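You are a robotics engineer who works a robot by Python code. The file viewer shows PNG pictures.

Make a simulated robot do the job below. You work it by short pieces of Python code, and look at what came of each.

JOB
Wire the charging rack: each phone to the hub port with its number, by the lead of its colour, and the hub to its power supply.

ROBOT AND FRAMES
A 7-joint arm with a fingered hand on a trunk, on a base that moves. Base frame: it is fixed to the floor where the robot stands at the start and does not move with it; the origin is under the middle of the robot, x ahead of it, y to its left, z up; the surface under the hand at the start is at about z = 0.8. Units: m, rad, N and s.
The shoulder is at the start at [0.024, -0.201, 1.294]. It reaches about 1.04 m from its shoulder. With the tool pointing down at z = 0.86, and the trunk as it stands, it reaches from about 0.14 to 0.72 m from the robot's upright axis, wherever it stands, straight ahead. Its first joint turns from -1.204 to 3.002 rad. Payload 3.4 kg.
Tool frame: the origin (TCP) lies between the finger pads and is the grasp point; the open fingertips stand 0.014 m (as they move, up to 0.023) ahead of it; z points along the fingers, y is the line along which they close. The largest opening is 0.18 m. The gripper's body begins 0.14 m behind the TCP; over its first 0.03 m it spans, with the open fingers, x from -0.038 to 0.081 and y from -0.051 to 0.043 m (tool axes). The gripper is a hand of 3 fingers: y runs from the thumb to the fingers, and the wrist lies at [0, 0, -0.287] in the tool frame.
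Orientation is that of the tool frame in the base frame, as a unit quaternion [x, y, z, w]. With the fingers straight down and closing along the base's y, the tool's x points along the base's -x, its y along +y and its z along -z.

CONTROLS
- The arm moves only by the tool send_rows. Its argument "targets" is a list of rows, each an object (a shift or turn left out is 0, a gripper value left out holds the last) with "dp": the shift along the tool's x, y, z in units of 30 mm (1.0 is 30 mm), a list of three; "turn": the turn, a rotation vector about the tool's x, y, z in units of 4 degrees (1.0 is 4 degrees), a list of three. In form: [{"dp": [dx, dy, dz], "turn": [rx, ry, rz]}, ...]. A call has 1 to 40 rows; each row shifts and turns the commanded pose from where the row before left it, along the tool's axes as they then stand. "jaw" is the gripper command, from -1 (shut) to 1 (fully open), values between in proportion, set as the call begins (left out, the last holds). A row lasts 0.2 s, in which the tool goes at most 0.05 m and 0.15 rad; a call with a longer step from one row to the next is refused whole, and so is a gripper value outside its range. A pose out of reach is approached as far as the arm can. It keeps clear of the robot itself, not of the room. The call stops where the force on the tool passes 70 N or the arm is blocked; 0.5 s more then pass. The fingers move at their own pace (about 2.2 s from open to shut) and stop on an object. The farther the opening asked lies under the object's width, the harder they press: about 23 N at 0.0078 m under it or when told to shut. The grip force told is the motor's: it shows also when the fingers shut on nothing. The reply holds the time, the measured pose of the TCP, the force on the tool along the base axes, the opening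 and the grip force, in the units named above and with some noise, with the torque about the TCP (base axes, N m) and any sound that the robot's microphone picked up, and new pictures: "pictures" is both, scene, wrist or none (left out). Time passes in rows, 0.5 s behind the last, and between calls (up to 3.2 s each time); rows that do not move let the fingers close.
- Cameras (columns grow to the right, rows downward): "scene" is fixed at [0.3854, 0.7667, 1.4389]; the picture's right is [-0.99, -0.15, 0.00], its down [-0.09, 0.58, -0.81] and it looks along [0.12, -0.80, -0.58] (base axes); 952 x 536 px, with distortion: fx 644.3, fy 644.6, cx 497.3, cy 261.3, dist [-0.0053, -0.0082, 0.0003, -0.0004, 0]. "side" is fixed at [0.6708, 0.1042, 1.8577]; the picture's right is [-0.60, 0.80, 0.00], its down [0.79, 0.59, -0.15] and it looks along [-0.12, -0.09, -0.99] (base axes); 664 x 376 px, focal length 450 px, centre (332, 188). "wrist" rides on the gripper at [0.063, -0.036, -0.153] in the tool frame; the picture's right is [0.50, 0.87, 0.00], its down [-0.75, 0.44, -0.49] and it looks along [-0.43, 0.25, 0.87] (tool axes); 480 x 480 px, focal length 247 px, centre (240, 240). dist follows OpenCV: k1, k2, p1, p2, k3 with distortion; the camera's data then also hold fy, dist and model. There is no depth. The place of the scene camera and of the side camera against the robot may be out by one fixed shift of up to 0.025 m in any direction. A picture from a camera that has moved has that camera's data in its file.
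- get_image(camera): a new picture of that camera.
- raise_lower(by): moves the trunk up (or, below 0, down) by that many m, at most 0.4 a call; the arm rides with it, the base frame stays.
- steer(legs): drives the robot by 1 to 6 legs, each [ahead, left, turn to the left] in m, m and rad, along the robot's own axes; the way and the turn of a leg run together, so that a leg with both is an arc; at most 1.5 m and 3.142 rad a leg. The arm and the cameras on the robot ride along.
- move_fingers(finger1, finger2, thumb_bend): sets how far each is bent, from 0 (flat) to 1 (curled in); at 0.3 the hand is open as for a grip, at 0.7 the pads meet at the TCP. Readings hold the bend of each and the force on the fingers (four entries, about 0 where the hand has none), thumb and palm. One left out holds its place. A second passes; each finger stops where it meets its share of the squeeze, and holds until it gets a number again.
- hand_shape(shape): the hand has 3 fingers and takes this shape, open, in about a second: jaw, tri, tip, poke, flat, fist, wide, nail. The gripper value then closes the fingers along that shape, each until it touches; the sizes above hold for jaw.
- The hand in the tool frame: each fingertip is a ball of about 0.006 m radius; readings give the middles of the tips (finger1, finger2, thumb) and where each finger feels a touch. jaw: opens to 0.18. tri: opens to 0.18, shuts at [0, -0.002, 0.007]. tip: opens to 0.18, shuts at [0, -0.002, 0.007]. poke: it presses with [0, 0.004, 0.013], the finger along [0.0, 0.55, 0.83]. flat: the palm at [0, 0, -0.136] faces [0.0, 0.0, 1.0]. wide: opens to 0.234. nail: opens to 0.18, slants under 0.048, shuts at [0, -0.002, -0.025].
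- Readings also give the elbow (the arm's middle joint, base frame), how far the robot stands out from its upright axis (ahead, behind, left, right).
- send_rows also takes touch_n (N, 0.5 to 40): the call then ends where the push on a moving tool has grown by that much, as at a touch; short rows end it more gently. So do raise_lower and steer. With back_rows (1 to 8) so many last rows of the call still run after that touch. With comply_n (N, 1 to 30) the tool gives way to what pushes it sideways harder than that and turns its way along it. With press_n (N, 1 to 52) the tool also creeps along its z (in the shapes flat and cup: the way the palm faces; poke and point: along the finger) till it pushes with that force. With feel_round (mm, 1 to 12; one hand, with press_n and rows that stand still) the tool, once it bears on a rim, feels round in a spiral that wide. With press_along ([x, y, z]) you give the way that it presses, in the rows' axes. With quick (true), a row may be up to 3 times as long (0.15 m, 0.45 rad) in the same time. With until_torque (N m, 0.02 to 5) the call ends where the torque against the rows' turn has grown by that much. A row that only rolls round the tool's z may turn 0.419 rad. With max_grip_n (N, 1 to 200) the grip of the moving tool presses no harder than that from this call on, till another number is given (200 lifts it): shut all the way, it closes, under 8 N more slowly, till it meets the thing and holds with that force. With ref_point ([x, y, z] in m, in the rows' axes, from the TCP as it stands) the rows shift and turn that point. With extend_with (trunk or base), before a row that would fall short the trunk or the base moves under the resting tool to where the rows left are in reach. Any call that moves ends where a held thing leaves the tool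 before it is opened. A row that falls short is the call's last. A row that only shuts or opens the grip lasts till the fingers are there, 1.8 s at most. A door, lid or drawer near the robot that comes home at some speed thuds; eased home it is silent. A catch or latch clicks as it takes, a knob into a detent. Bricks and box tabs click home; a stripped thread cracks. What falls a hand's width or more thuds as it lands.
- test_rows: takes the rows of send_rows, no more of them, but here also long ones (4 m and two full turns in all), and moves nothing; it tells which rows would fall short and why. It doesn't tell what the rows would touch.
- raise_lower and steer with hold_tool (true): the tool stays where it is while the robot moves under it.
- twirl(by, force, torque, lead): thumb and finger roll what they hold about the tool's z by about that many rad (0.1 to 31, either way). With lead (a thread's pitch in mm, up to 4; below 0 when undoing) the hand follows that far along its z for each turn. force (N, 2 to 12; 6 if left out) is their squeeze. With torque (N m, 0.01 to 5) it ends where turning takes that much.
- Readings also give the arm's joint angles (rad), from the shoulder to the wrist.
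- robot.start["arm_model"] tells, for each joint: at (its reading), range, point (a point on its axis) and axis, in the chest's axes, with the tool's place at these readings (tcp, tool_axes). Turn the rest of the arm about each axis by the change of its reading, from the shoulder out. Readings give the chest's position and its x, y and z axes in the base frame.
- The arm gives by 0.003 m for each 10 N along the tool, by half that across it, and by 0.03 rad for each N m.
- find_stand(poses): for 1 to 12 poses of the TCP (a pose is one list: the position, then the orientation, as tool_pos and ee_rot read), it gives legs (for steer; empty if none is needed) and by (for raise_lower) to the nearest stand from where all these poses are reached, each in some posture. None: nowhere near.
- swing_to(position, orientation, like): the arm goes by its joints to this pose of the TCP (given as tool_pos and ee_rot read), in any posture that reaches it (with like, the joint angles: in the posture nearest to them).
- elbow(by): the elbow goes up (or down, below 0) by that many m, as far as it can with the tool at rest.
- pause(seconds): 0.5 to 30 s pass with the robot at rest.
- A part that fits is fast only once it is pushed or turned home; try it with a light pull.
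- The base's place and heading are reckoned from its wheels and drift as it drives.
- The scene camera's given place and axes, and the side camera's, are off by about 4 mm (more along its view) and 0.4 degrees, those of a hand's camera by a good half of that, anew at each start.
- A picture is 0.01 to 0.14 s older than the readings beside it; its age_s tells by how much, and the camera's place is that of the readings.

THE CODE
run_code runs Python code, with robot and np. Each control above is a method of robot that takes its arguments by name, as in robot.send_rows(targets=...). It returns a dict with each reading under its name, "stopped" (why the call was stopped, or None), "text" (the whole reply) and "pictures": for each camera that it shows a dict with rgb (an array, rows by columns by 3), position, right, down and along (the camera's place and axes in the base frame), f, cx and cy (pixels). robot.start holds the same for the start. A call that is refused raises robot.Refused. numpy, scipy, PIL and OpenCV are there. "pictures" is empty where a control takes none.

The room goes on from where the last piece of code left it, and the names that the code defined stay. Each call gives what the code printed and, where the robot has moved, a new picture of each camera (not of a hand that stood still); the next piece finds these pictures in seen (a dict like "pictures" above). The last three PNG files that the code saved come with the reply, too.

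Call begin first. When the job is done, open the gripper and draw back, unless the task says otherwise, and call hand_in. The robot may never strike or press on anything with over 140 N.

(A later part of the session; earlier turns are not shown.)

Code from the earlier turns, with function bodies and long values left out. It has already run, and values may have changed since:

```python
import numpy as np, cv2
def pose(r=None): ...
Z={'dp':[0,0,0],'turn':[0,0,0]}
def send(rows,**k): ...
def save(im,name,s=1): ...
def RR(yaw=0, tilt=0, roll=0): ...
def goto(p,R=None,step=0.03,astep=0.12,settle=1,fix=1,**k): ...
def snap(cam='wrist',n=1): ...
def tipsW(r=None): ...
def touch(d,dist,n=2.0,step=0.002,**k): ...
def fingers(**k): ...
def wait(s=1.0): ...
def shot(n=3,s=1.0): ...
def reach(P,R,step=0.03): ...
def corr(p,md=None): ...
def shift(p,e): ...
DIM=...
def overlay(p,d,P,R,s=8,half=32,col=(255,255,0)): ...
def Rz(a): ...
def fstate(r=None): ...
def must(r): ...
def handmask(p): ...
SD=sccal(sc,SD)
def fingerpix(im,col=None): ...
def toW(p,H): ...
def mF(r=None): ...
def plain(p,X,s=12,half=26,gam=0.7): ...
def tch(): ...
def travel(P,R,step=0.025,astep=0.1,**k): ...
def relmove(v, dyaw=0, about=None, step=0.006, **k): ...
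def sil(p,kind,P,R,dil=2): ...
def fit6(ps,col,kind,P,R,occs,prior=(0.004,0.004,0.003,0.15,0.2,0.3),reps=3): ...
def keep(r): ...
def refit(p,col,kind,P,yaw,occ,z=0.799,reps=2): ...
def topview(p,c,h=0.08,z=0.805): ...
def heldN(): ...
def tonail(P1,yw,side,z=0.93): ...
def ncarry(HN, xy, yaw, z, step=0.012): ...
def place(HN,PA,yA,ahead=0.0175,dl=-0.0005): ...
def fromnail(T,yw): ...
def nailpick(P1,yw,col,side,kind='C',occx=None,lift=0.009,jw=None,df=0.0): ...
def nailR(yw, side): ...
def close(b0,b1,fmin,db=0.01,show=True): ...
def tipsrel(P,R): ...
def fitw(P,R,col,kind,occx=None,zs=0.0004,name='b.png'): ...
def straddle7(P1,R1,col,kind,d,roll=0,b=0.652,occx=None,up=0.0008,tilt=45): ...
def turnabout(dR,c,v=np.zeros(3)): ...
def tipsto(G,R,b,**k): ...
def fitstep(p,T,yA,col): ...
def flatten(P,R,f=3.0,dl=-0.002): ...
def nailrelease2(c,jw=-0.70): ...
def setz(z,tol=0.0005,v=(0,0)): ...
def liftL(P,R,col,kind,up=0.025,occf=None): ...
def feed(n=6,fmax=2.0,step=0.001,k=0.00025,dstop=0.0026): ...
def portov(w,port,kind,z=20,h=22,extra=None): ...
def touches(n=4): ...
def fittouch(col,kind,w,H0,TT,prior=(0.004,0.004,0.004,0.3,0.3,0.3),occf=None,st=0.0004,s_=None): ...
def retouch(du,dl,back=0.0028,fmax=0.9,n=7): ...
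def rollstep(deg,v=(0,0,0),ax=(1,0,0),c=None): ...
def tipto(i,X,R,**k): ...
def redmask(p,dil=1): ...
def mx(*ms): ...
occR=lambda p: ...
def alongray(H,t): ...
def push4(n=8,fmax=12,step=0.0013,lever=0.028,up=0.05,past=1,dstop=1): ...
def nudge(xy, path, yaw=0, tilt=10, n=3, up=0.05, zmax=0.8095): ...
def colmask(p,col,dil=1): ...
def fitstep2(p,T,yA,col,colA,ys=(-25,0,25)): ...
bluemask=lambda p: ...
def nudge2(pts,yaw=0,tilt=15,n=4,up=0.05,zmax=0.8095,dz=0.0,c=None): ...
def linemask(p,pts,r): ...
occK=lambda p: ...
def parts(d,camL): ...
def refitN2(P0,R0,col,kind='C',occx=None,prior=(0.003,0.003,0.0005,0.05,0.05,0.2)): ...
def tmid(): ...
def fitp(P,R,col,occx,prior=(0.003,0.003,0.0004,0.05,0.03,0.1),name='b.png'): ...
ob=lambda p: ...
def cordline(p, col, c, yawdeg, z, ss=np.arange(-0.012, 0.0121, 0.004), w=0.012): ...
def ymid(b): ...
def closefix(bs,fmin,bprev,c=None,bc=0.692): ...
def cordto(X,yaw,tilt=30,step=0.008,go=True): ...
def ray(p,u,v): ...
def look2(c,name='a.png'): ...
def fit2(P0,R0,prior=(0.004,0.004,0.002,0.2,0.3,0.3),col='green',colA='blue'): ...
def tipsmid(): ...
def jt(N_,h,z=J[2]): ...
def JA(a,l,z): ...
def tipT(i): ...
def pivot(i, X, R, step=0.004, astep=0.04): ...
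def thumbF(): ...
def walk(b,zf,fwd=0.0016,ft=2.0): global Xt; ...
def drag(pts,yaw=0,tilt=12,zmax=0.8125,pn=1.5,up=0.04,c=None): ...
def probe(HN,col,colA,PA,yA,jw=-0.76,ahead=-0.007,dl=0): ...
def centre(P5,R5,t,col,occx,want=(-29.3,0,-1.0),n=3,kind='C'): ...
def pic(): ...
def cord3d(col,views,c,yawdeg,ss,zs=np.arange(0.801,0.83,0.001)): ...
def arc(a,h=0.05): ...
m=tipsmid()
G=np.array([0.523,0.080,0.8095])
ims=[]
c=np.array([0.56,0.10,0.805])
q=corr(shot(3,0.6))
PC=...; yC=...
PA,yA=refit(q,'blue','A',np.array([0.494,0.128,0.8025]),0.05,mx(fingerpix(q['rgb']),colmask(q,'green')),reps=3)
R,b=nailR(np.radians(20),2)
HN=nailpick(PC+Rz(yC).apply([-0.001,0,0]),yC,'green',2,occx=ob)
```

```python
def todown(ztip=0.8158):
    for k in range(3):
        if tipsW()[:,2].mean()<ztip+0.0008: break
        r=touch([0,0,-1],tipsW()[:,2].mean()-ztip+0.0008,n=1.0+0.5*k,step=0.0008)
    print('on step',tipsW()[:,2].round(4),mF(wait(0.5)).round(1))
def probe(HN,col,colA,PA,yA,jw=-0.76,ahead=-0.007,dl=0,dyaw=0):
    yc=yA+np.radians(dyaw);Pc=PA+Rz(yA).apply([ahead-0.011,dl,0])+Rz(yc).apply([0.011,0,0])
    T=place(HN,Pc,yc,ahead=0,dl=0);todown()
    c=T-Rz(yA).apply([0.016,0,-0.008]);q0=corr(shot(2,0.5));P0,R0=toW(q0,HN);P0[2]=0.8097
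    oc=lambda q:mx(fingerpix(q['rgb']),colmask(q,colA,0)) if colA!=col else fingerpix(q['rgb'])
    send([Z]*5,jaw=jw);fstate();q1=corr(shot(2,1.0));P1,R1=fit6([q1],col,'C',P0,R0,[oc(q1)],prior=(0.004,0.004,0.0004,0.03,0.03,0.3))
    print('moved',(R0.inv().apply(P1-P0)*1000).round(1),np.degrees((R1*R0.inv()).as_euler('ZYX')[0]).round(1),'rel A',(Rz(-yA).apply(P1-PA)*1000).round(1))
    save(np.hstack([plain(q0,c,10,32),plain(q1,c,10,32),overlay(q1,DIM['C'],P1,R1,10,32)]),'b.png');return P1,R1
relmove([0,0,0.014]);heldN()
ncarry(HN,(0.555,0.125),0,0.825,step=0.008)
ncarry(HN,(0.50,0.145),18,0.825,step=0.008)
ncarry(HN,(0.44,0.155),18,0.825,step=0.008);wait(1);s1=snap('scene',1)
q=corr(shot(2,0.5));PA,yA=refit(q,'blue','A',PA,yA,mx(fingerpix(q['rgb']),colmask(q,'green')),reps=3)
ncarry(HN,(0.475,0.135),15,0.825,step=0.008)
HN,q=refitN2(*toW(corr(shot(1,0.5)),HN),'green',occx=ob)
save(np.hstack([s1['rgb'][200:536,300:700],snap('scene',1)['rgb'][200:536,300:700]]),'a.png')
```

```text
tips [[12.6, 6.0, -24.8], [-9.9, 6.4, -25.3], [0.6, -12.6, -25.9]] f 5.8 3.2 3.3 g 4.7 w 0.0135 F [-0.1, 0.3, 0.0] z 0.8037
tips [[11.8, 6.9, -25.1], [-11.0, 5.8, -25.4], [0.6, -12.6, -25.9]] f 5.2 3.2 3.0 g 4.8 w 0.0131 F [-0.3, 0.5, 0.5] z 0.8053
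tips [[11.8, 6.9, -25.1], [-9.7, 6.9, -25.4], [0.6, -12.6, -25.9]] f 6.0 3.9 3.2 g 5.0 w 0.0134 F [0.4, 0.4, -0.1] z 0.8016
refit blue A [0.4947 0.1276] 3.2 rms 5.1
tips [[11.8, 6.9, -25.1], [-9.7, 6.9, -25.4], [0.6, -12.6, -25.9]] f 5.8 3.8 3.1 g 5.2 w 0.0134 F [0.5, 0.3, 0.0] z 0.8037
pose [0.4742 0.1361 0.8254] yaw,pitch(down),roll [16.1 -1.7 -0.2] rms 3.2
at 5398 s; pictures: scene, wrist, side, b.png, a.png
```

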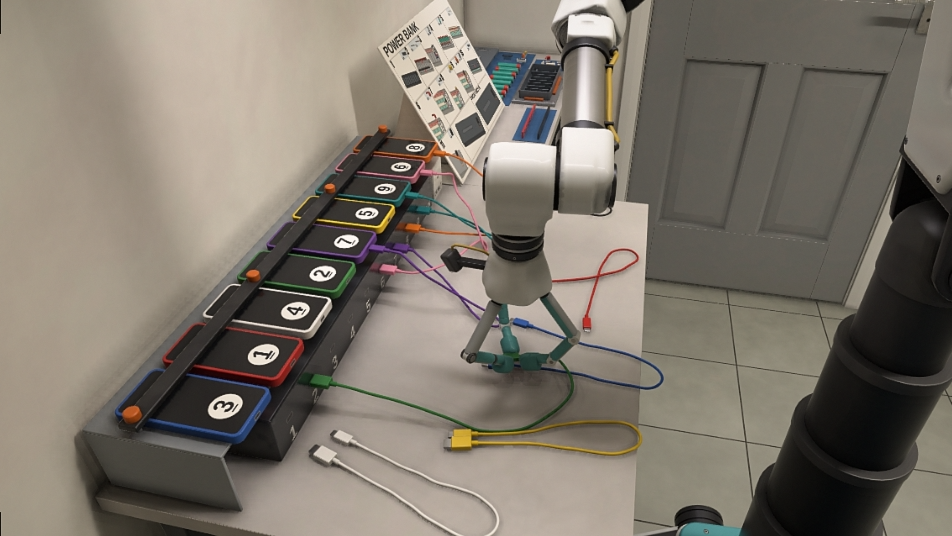

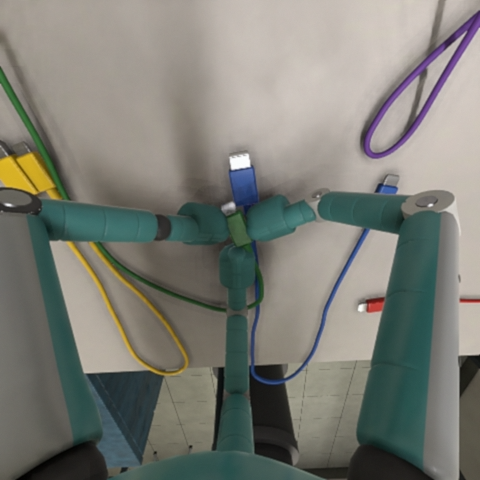

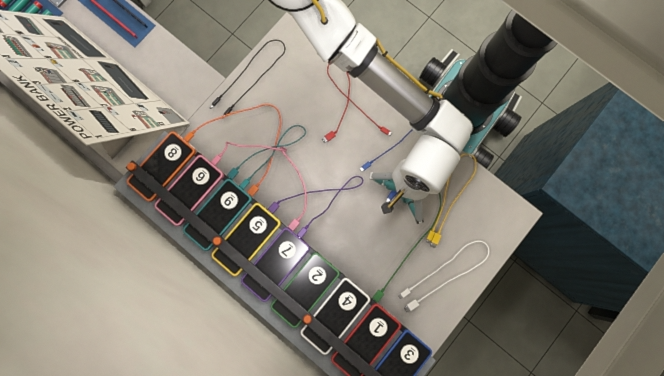

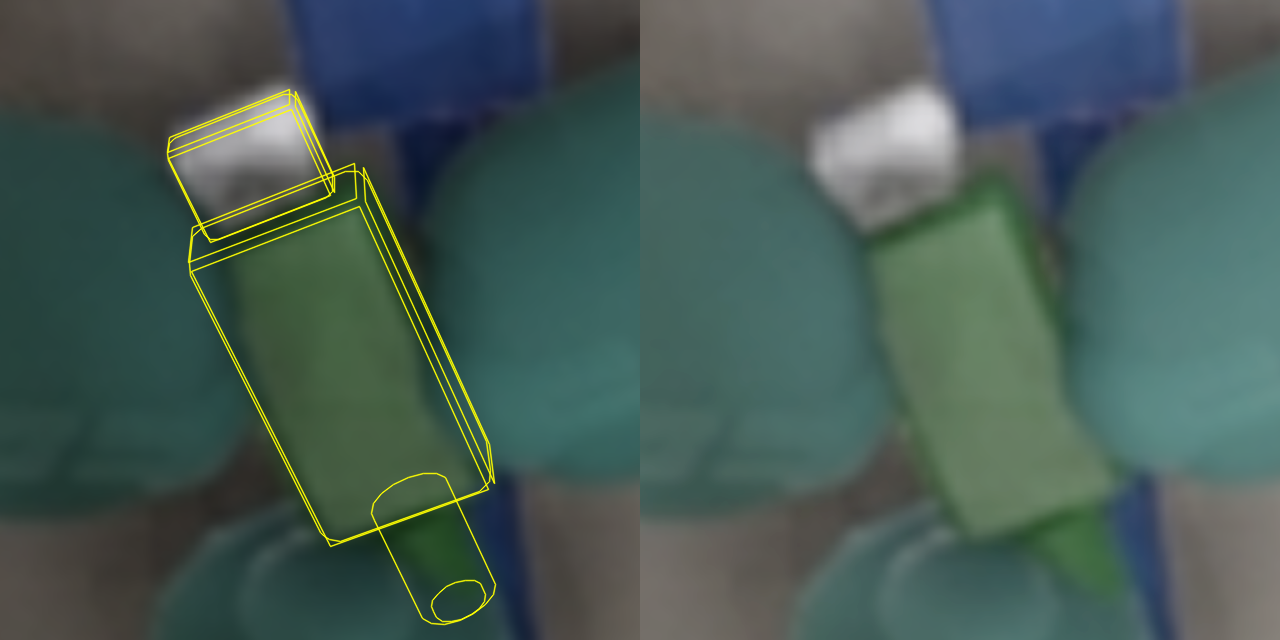

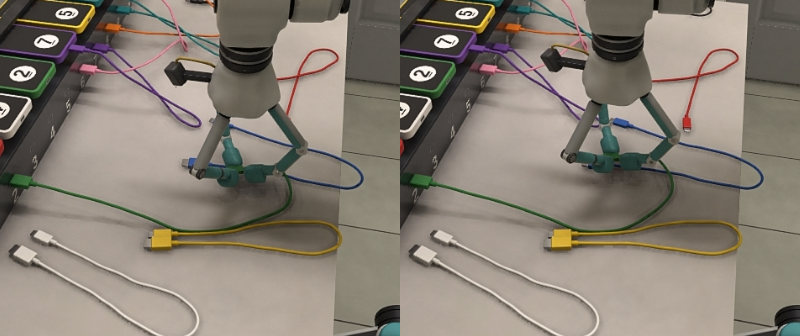

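```python
PA,yA=refit(q,'blue','A',PA,yA,mx(fingerpix(q['rgb']),colmask(q,'green'),sil(q,'C',*toW(q,HN),2)),reps=3)
P1,R1=probe(HN,'green','blue',PA,yA,jw=-0.78,ahead=-0.008,dyaw=7)
```

```text
refit blue A [0.4946 0.1278] 3.3 rms 8.0
tips [[11.8, 6.9, -25.1], [-9.7, 6.9, -25.4], [0.6, -12.6, -25.9]] f 5.8 3.6 3.2 g 4.7 w 0.0134 F [-0.4, -0.8, -0.7] z 0.7952
off [-0.2  0.4  0. ]
on step [0.8153 0.8156 0.8159] [-0.2  0.1  0.2]
tips [[14.6, 8.0, -25.0], [-13.8, 7.2, -25.1], [0.9, -16.1, -24.5]] f 0.1 0.0 0.1 g 0.0 w 0.0198 F [-0.07, -0.18, 0.2] z 0.7903
pose [0.485  0.1279 0.8098] yaw,pitch(down),roll [14.8 -0.5 -0.3] rms 3.2
moved [0.3 0.3 0.1] 4.3 rel A [-9.6  0.6  7.3]
at 5406 s; pictures: scene, wrist, side, b.png
```

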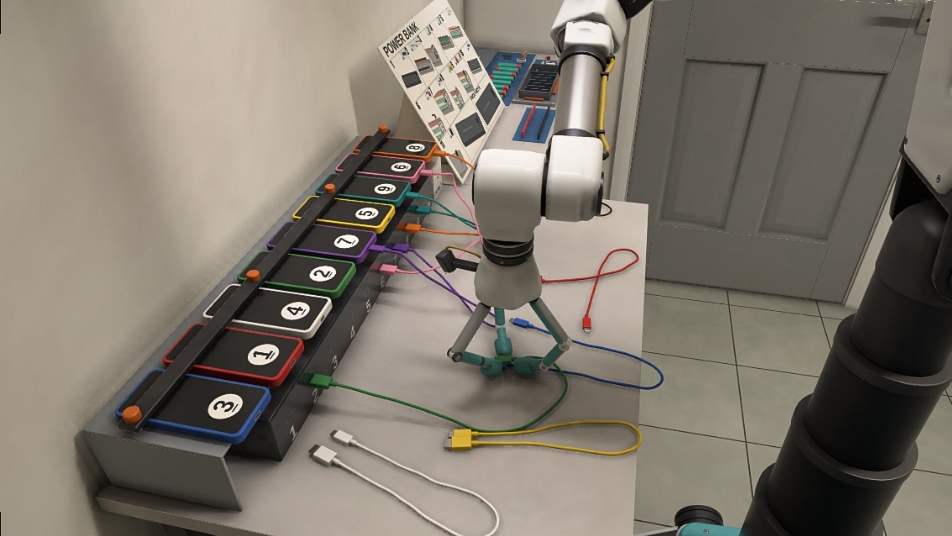

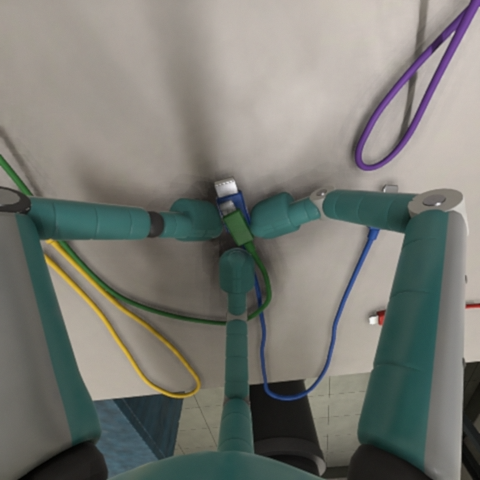

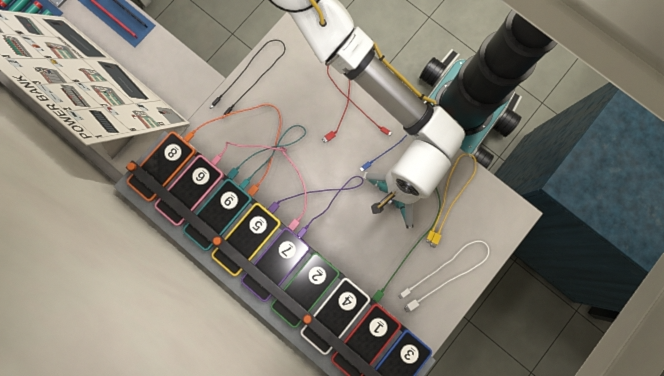

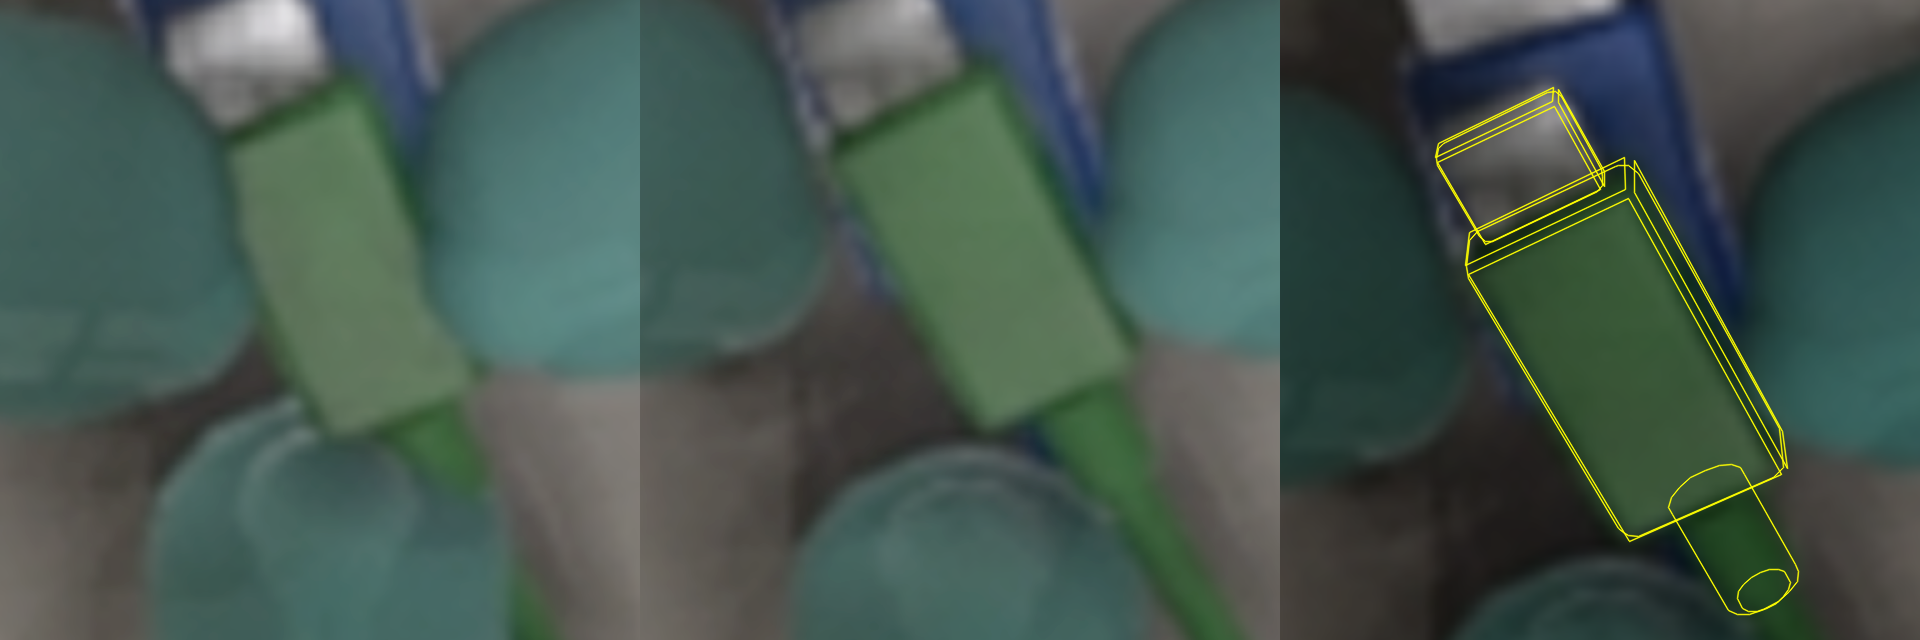

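```python
def unnail(P1,R1,col,colA):
    c=P1-R1.apply([0.014,0,0]);ims=[];oc=lambda q:mx(fingerpix(q['rgb']),colmask(q,colA,0)) if colA!=col else fingerpix(q['rgb'])
    for k in range(2):
        if k==0: send([Z]*4,jaw=-0.73)
        else: relmove([0,0,0.008],step=0.002)
        q1=corr(shot(2,0.8));P2,R2=fit6([q1],col,'C',P1,R1,[oc(q1)],prior=(0.004,0.004,0.0003,0.03,0.03,0.3));ims.append(plain(q1,c,10,32))
        d=np.linalg.norm((P2-R2.apply([0.029,0,0]))-(P1-R1.apply([0.029,0,0])));print('joint moved %.1f'%(d*1e3))
        if d>0.003: save(np.hstack(ims),'b.png');return False,P2,R2
    save(np.hstack(ims),'b.png');P,R=pose();goto(P+[0,0,0.03],R,fix=0,step=0.008);return True,P2,R2
ok,P2,R2=unnail(P1,R1,'green','blue')
if ok:
    T=P2.copy();p=fromnail(T,0.15);P4,R4=fitstep2(p,T,R2.as_euler('ZYX')[0],'green','blue',ys=(0,))
    PA,yA=refit(p,'blue','A',PA,yA,mx(handmask(p),colmask(p,'green')),reps=3);print((Rz(-yA).apply(P4-PA)*1000).round(1))
```

```text
pose [0.4863 0.1268 0.8098] yaw,pitch(down),roll [16.6  0.4 -0.1] rms 3.7
joint moved 2.6
pose [0.485  0.1265 0.8098] yaw,pitch(down),roll [16.8  1.3 -0.2] rms 3.5
joint moved 2.6
0 [0.4873 0.1281 0.8099] 15.2 7.1
pose [0.4875 0.1278 0.8102] yaw,pitch(down),roll [14.4 -1.2 -4.7] rms 6.5
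refit blue A [0.4941 0.1291] 4.5 rms 5.8
[-6.7 -0.8  7.7]
at 5423 s; pictures: scene, wrist, side, b.png, a.png, c.png
```

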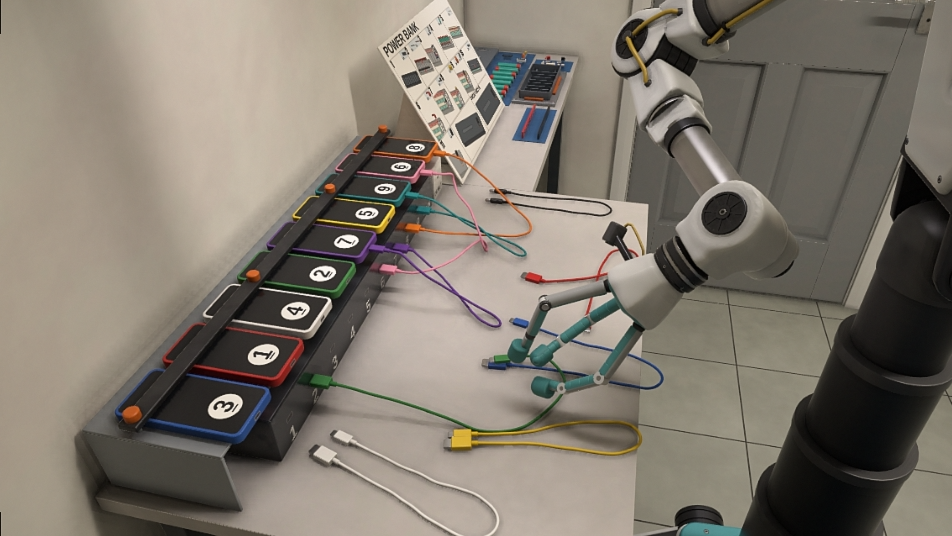

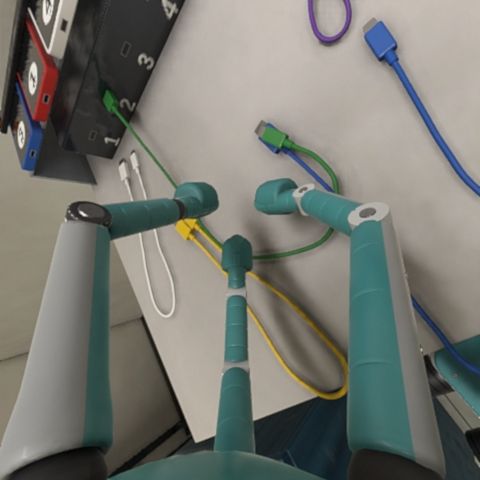

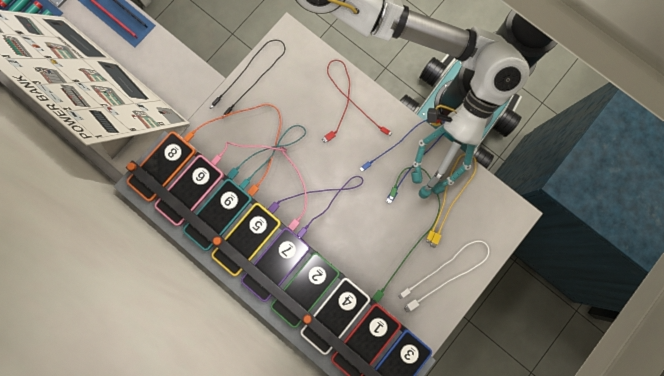

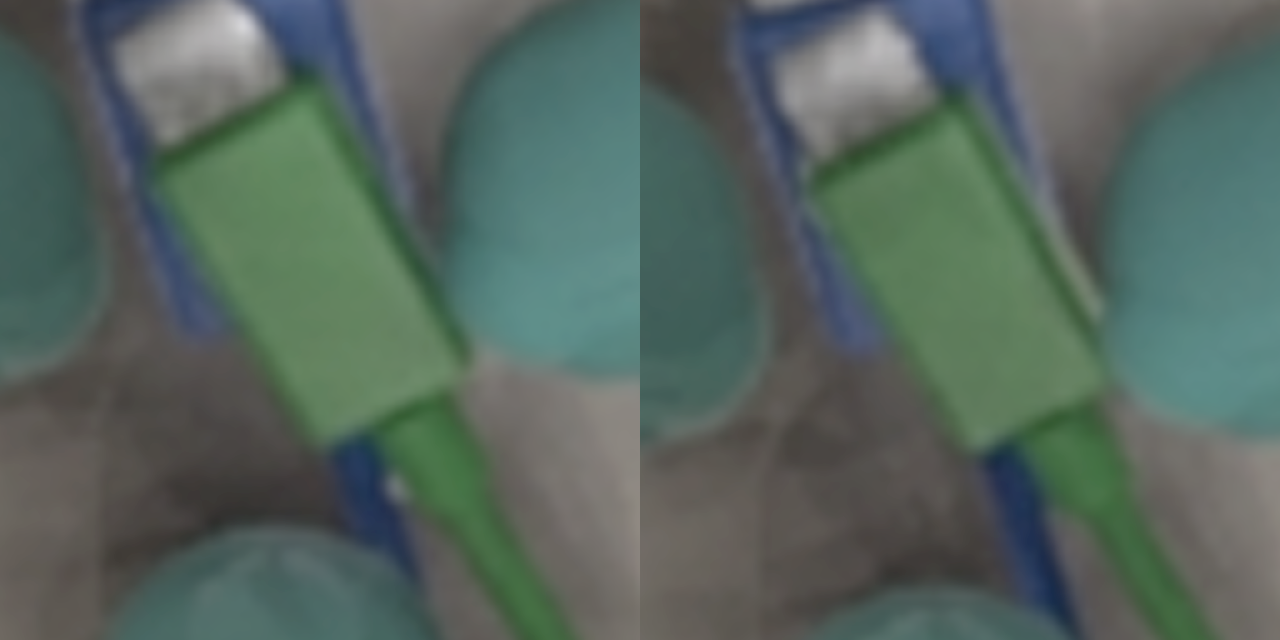

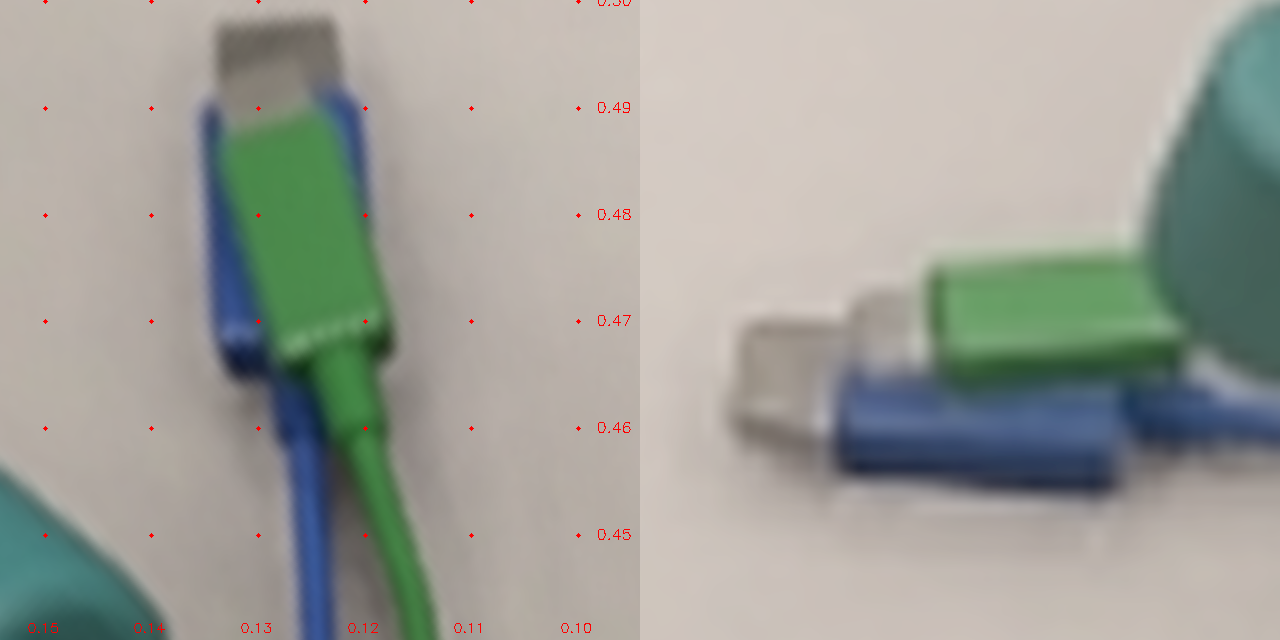

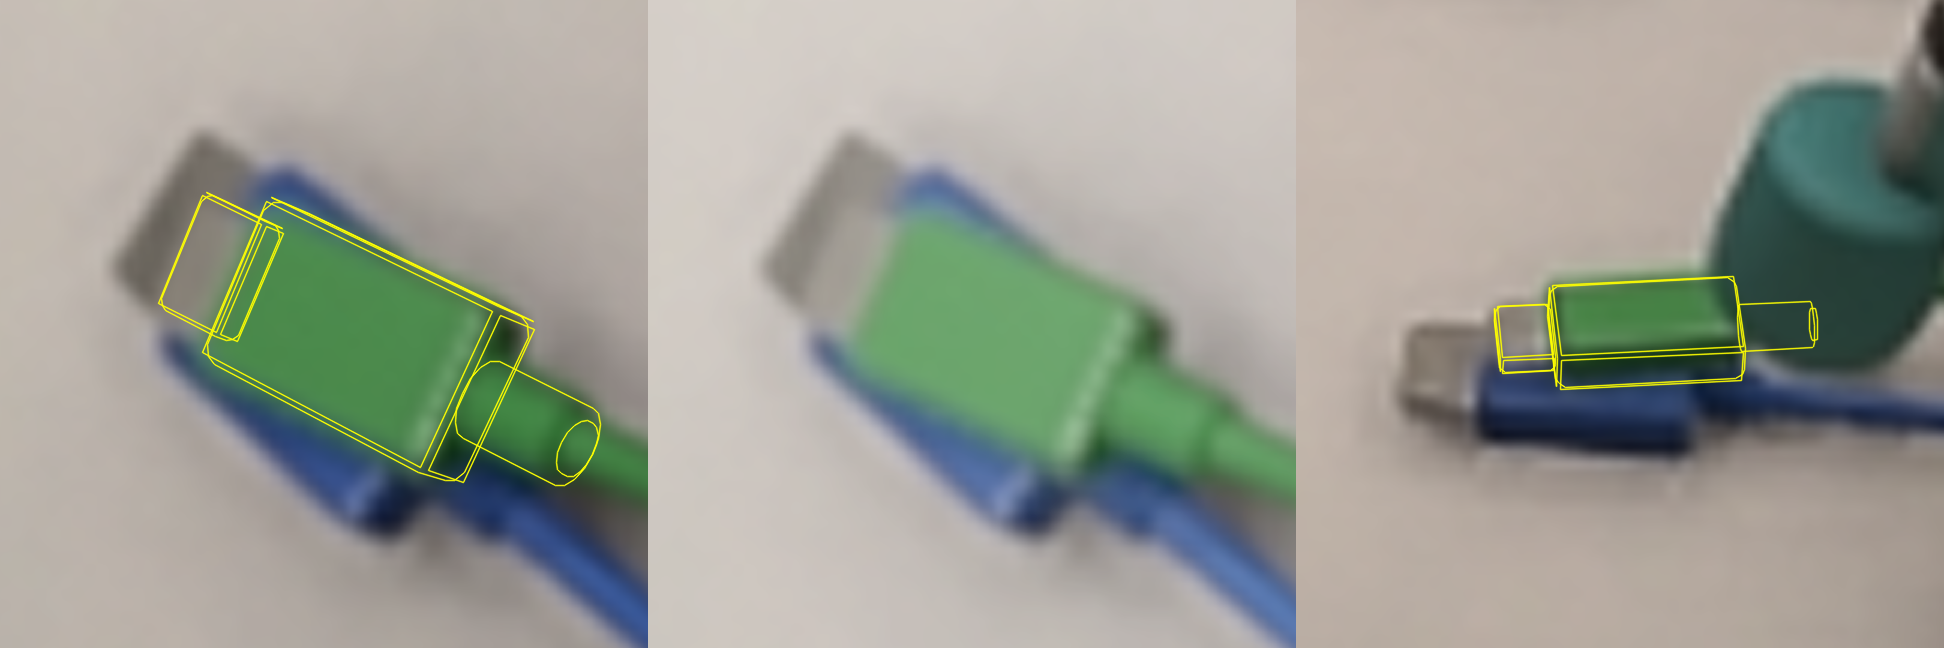

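```python
import inspect
print(P4,R4.as_euler('zyx',degrees=True))
```

```text
[0.4875 0.1278 0.8102] [14.298  -2.2973 -4.3014]
at 5423 s; pictures: none, as the robot has not moved
```

```python
ob=lambda p:colmask(p,'blue')
R4=Rz(np.radians(15));P4[2]=0.8098
P5,R5,t=straddle7(P4,R4,'green','C',0.0283,roll=0,b=0.666,tilt=36,occx=ob)
print(t*1000,tipsW())
```

```text
down True [0.8071 0.8066 0.9108]
pose [0.489  0.1282 0.8099] yaw,pitch(down),roll [15.  -2.2  8.5] rms 4.9
tips in plug frame [[-27.9, -12.2, 1.4], [-29.1, 13.4, -1.7]] tip z [0.8076 0.8083]
[[-27.8963 -12.2268   1.3514]
 [-29.0653  13.4083  -1.6977]] [[0.4654 0.1082 0.8076]
 [0.4575 0.1328 0.8083]
 [0.5623 0.1469 0.911 ]]
at 5436 s; pictures: scene, wrist, side, b.png
```

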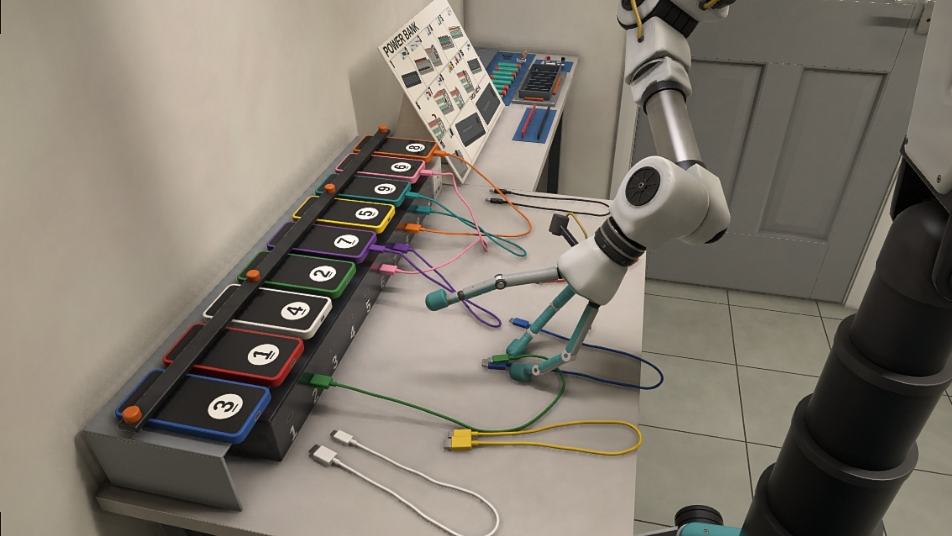

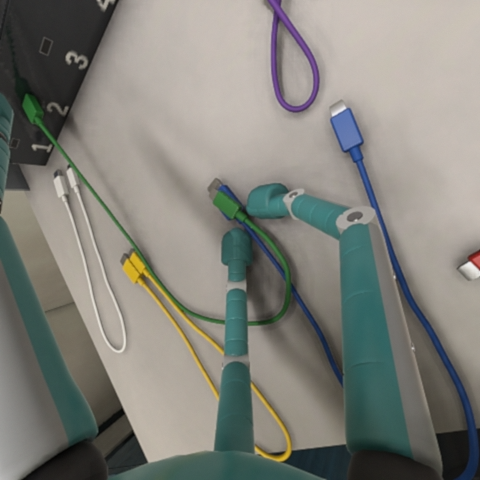

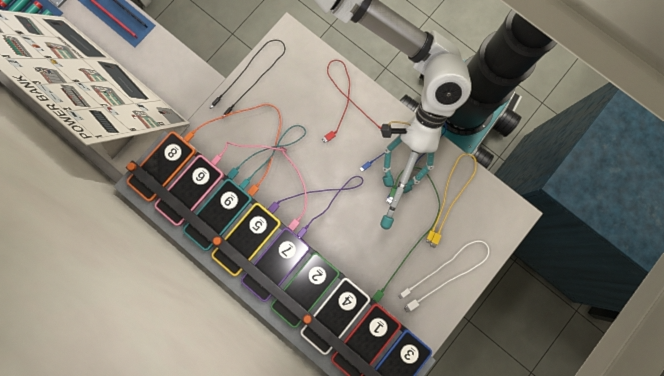

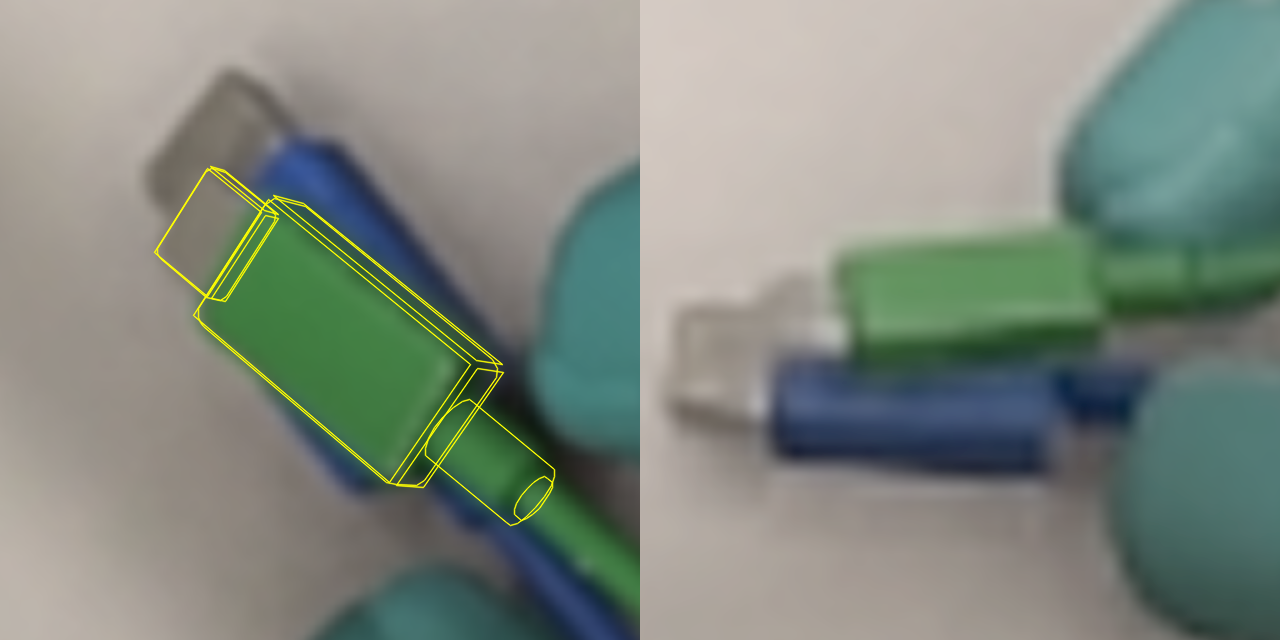

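```python
print(DIM['C'])
v=Rz(np.radians(15)).apply([0.0011,-0.0004,0]);v[2]=0.0011
relmove(v,step=0.002)
P5,R5,t=fitw(P5,R5,'green','C',occx=ob)
```

```text
{'L': 0.0212, 'W': 0.0112, 'H': 0.0055, 'Ls': 0.0062, 'ws': 0.008, 'hs': 0.0026, 'Lr': 0.008, 'rr': 0.0026, 'e': 0.001, 'Lc': 0.0005}
pose [0.4889 0.1279 0.8099] yaw,pitch(down),roll [14.5 -2.8  5.9] rms 4.6
tips in plug frame [[-26.2, -10.7, 3.0], [-27.6, 15.0, 1.2]] tip z [0.8097 0.8104]
at 5437 s; pictures: scene, wrist, side, b.png
```

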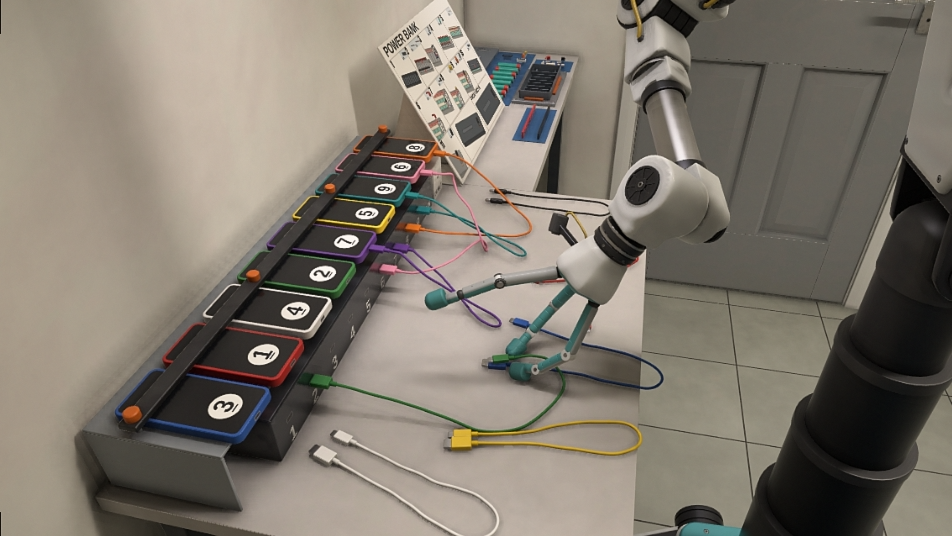

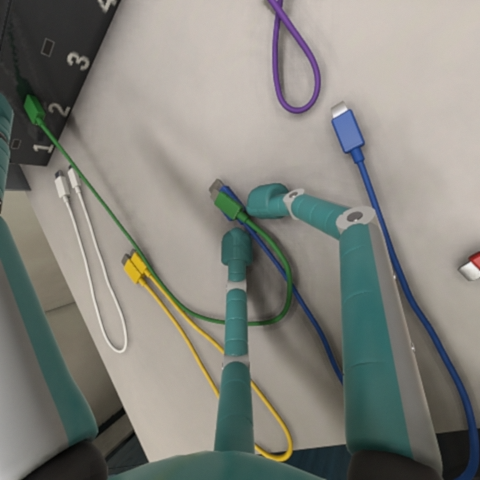

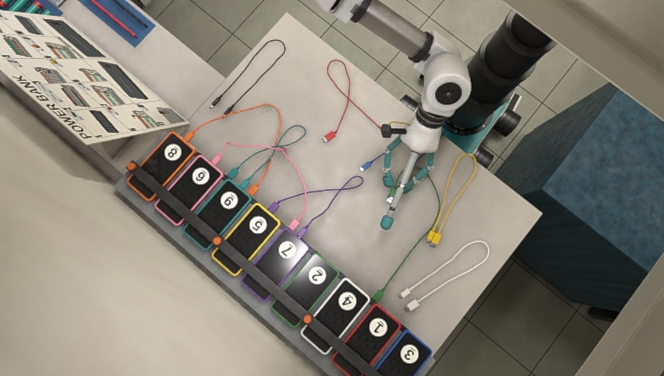

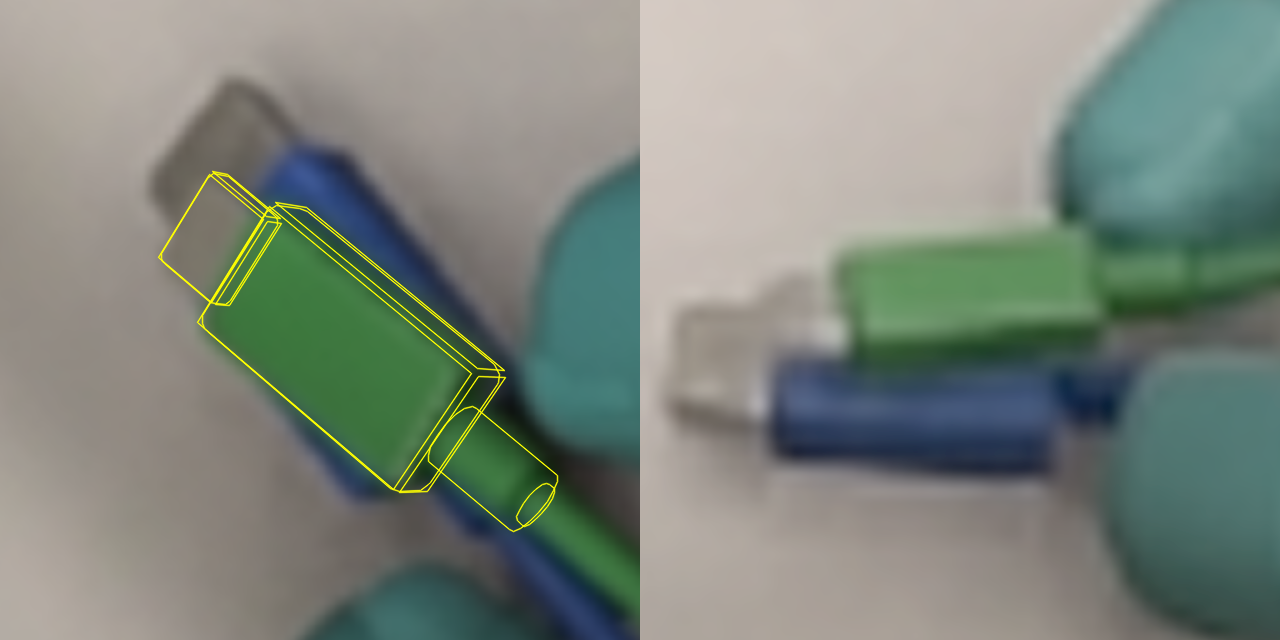

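```python
v=Rz(np.radians(15)).apply([-0.0002,-0.0014,0]);v[2]=-0.0007
relmove(v,step=0.002);wait(0.5)
P5,R5,t=fitw(P5,R5,'green','C',occx=ob)
```

```text
pose [0.4887 0.1273 0.8098] yaw,pitch(down),roll [14.7 -3.1  8. ] rms 4.5
tips in plug frame [[-26.1, -13.0, 3.3], [-27.4, 12.6, 0.5]] tip z [0.8091 0.8098]
at 5439 s; pictures: scene, wrist, side, b.png
```

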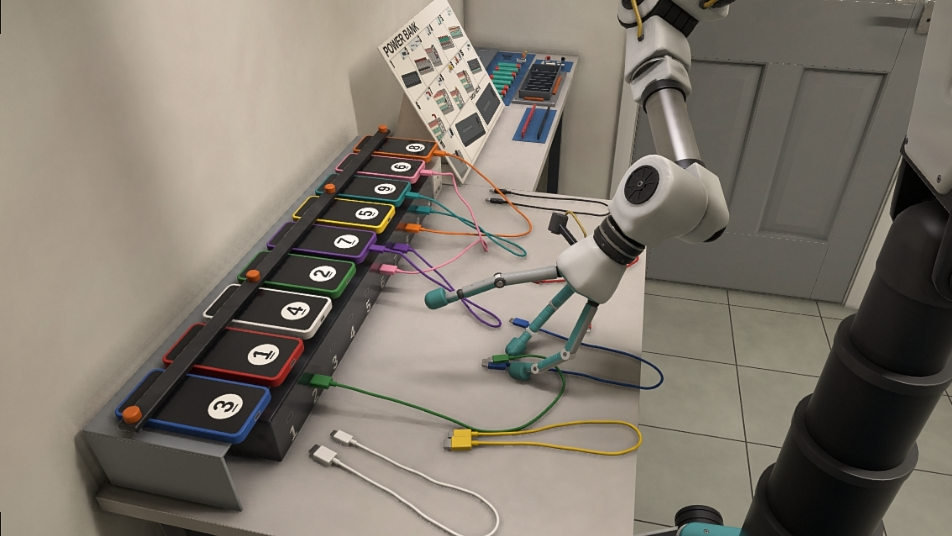

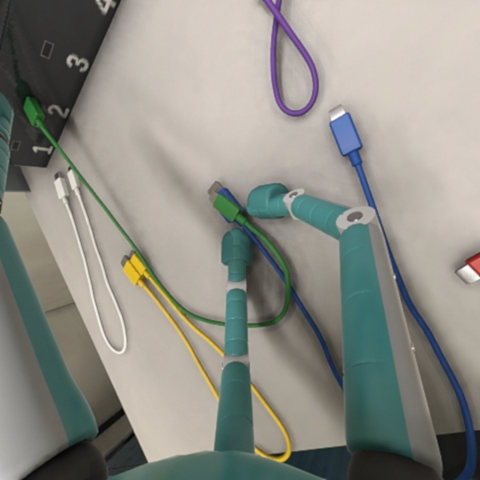

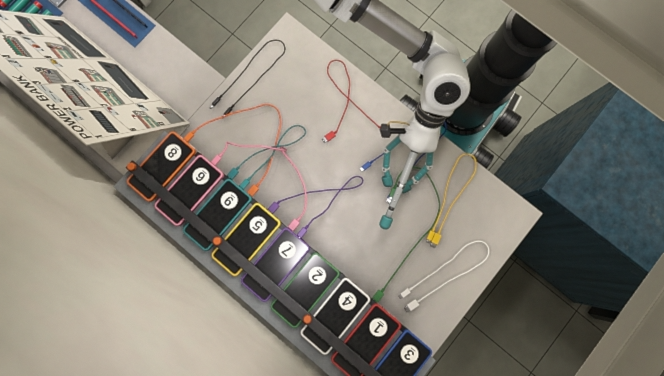

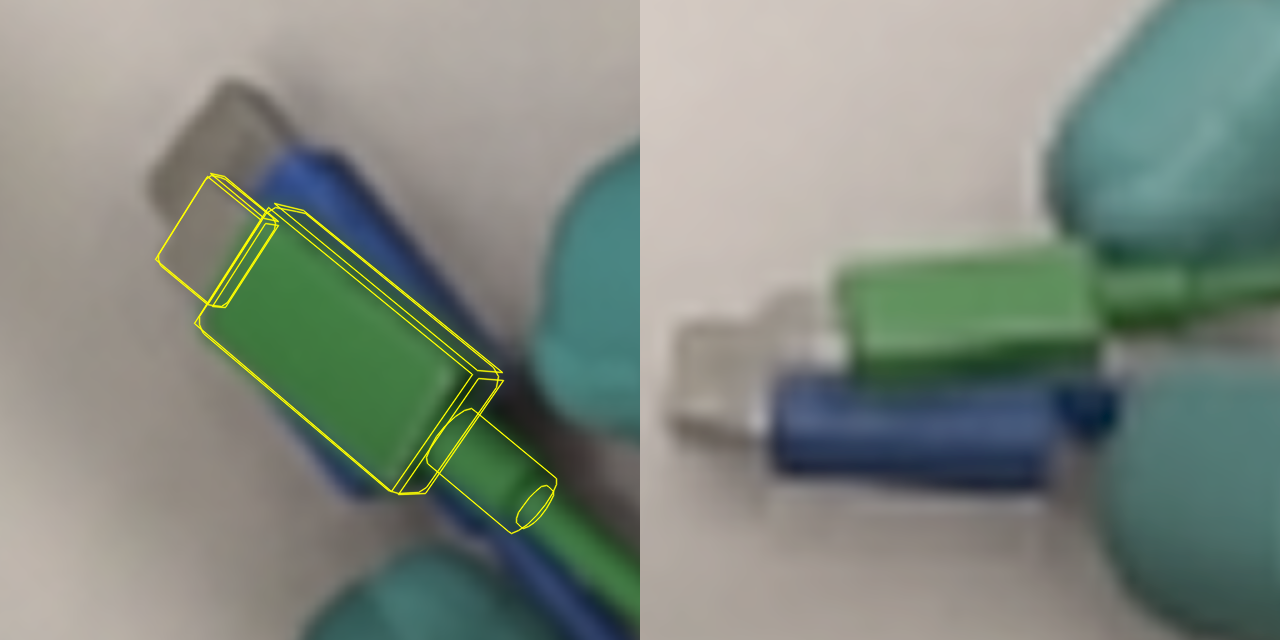

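```python
relmove([0,0,-0.0005],step=0.002);wait(0.5);print(tipsW())
ok=close(0.678,0.705,3.2,db=0.008);tch()
q=corr(shot(3,0.5));s_=shift(snap('scene',4),SD)
save(np.hstack([plain(q,P5-R5.apply([0.015,0,0]),10,32),plain(s_,P5-R5.apply([0.015,0,0]),16,20)]),'b.png')
```

```text
[[0.4669 0.1069 0.8091]
 [0.459  0.1315 0.8098]
 [0.5638 0.1456 0.9125]]
0.678 [[11.3, 6.6, 7.5], [-11.0, 5.8, 6.9]] [0.1, 0.1] [0.67, 0.67] [0.8095 0.8105]
0.686 [[10.3, 6.2, 7.5], [-8.9, 4.6, 6.6]] [0.1, 0.1] [0.68, 0.68] [0.8098 0.8115]
0.694 [[7.8, 3.3, 7.2], [-8.1, 4.3, 7.0]] [2.0, 1.9] [0.69, 0.69] [0.8117 0.8113]
0.702 [[7.3, 3.5, 8.0], [-7.5, 2.9, 8.4]] [4.5, 4.2] [0.7, 0.69] [0.8109 0.811 ]
   touch [[1.9, 2.0, 6.9], [-2.7, 1.7, 7.2]] below centre [-1.7 -1.7] tip z [0.8109 0.811 ]
at 5446 s; pictures: scene, wrist, side, b.png
```

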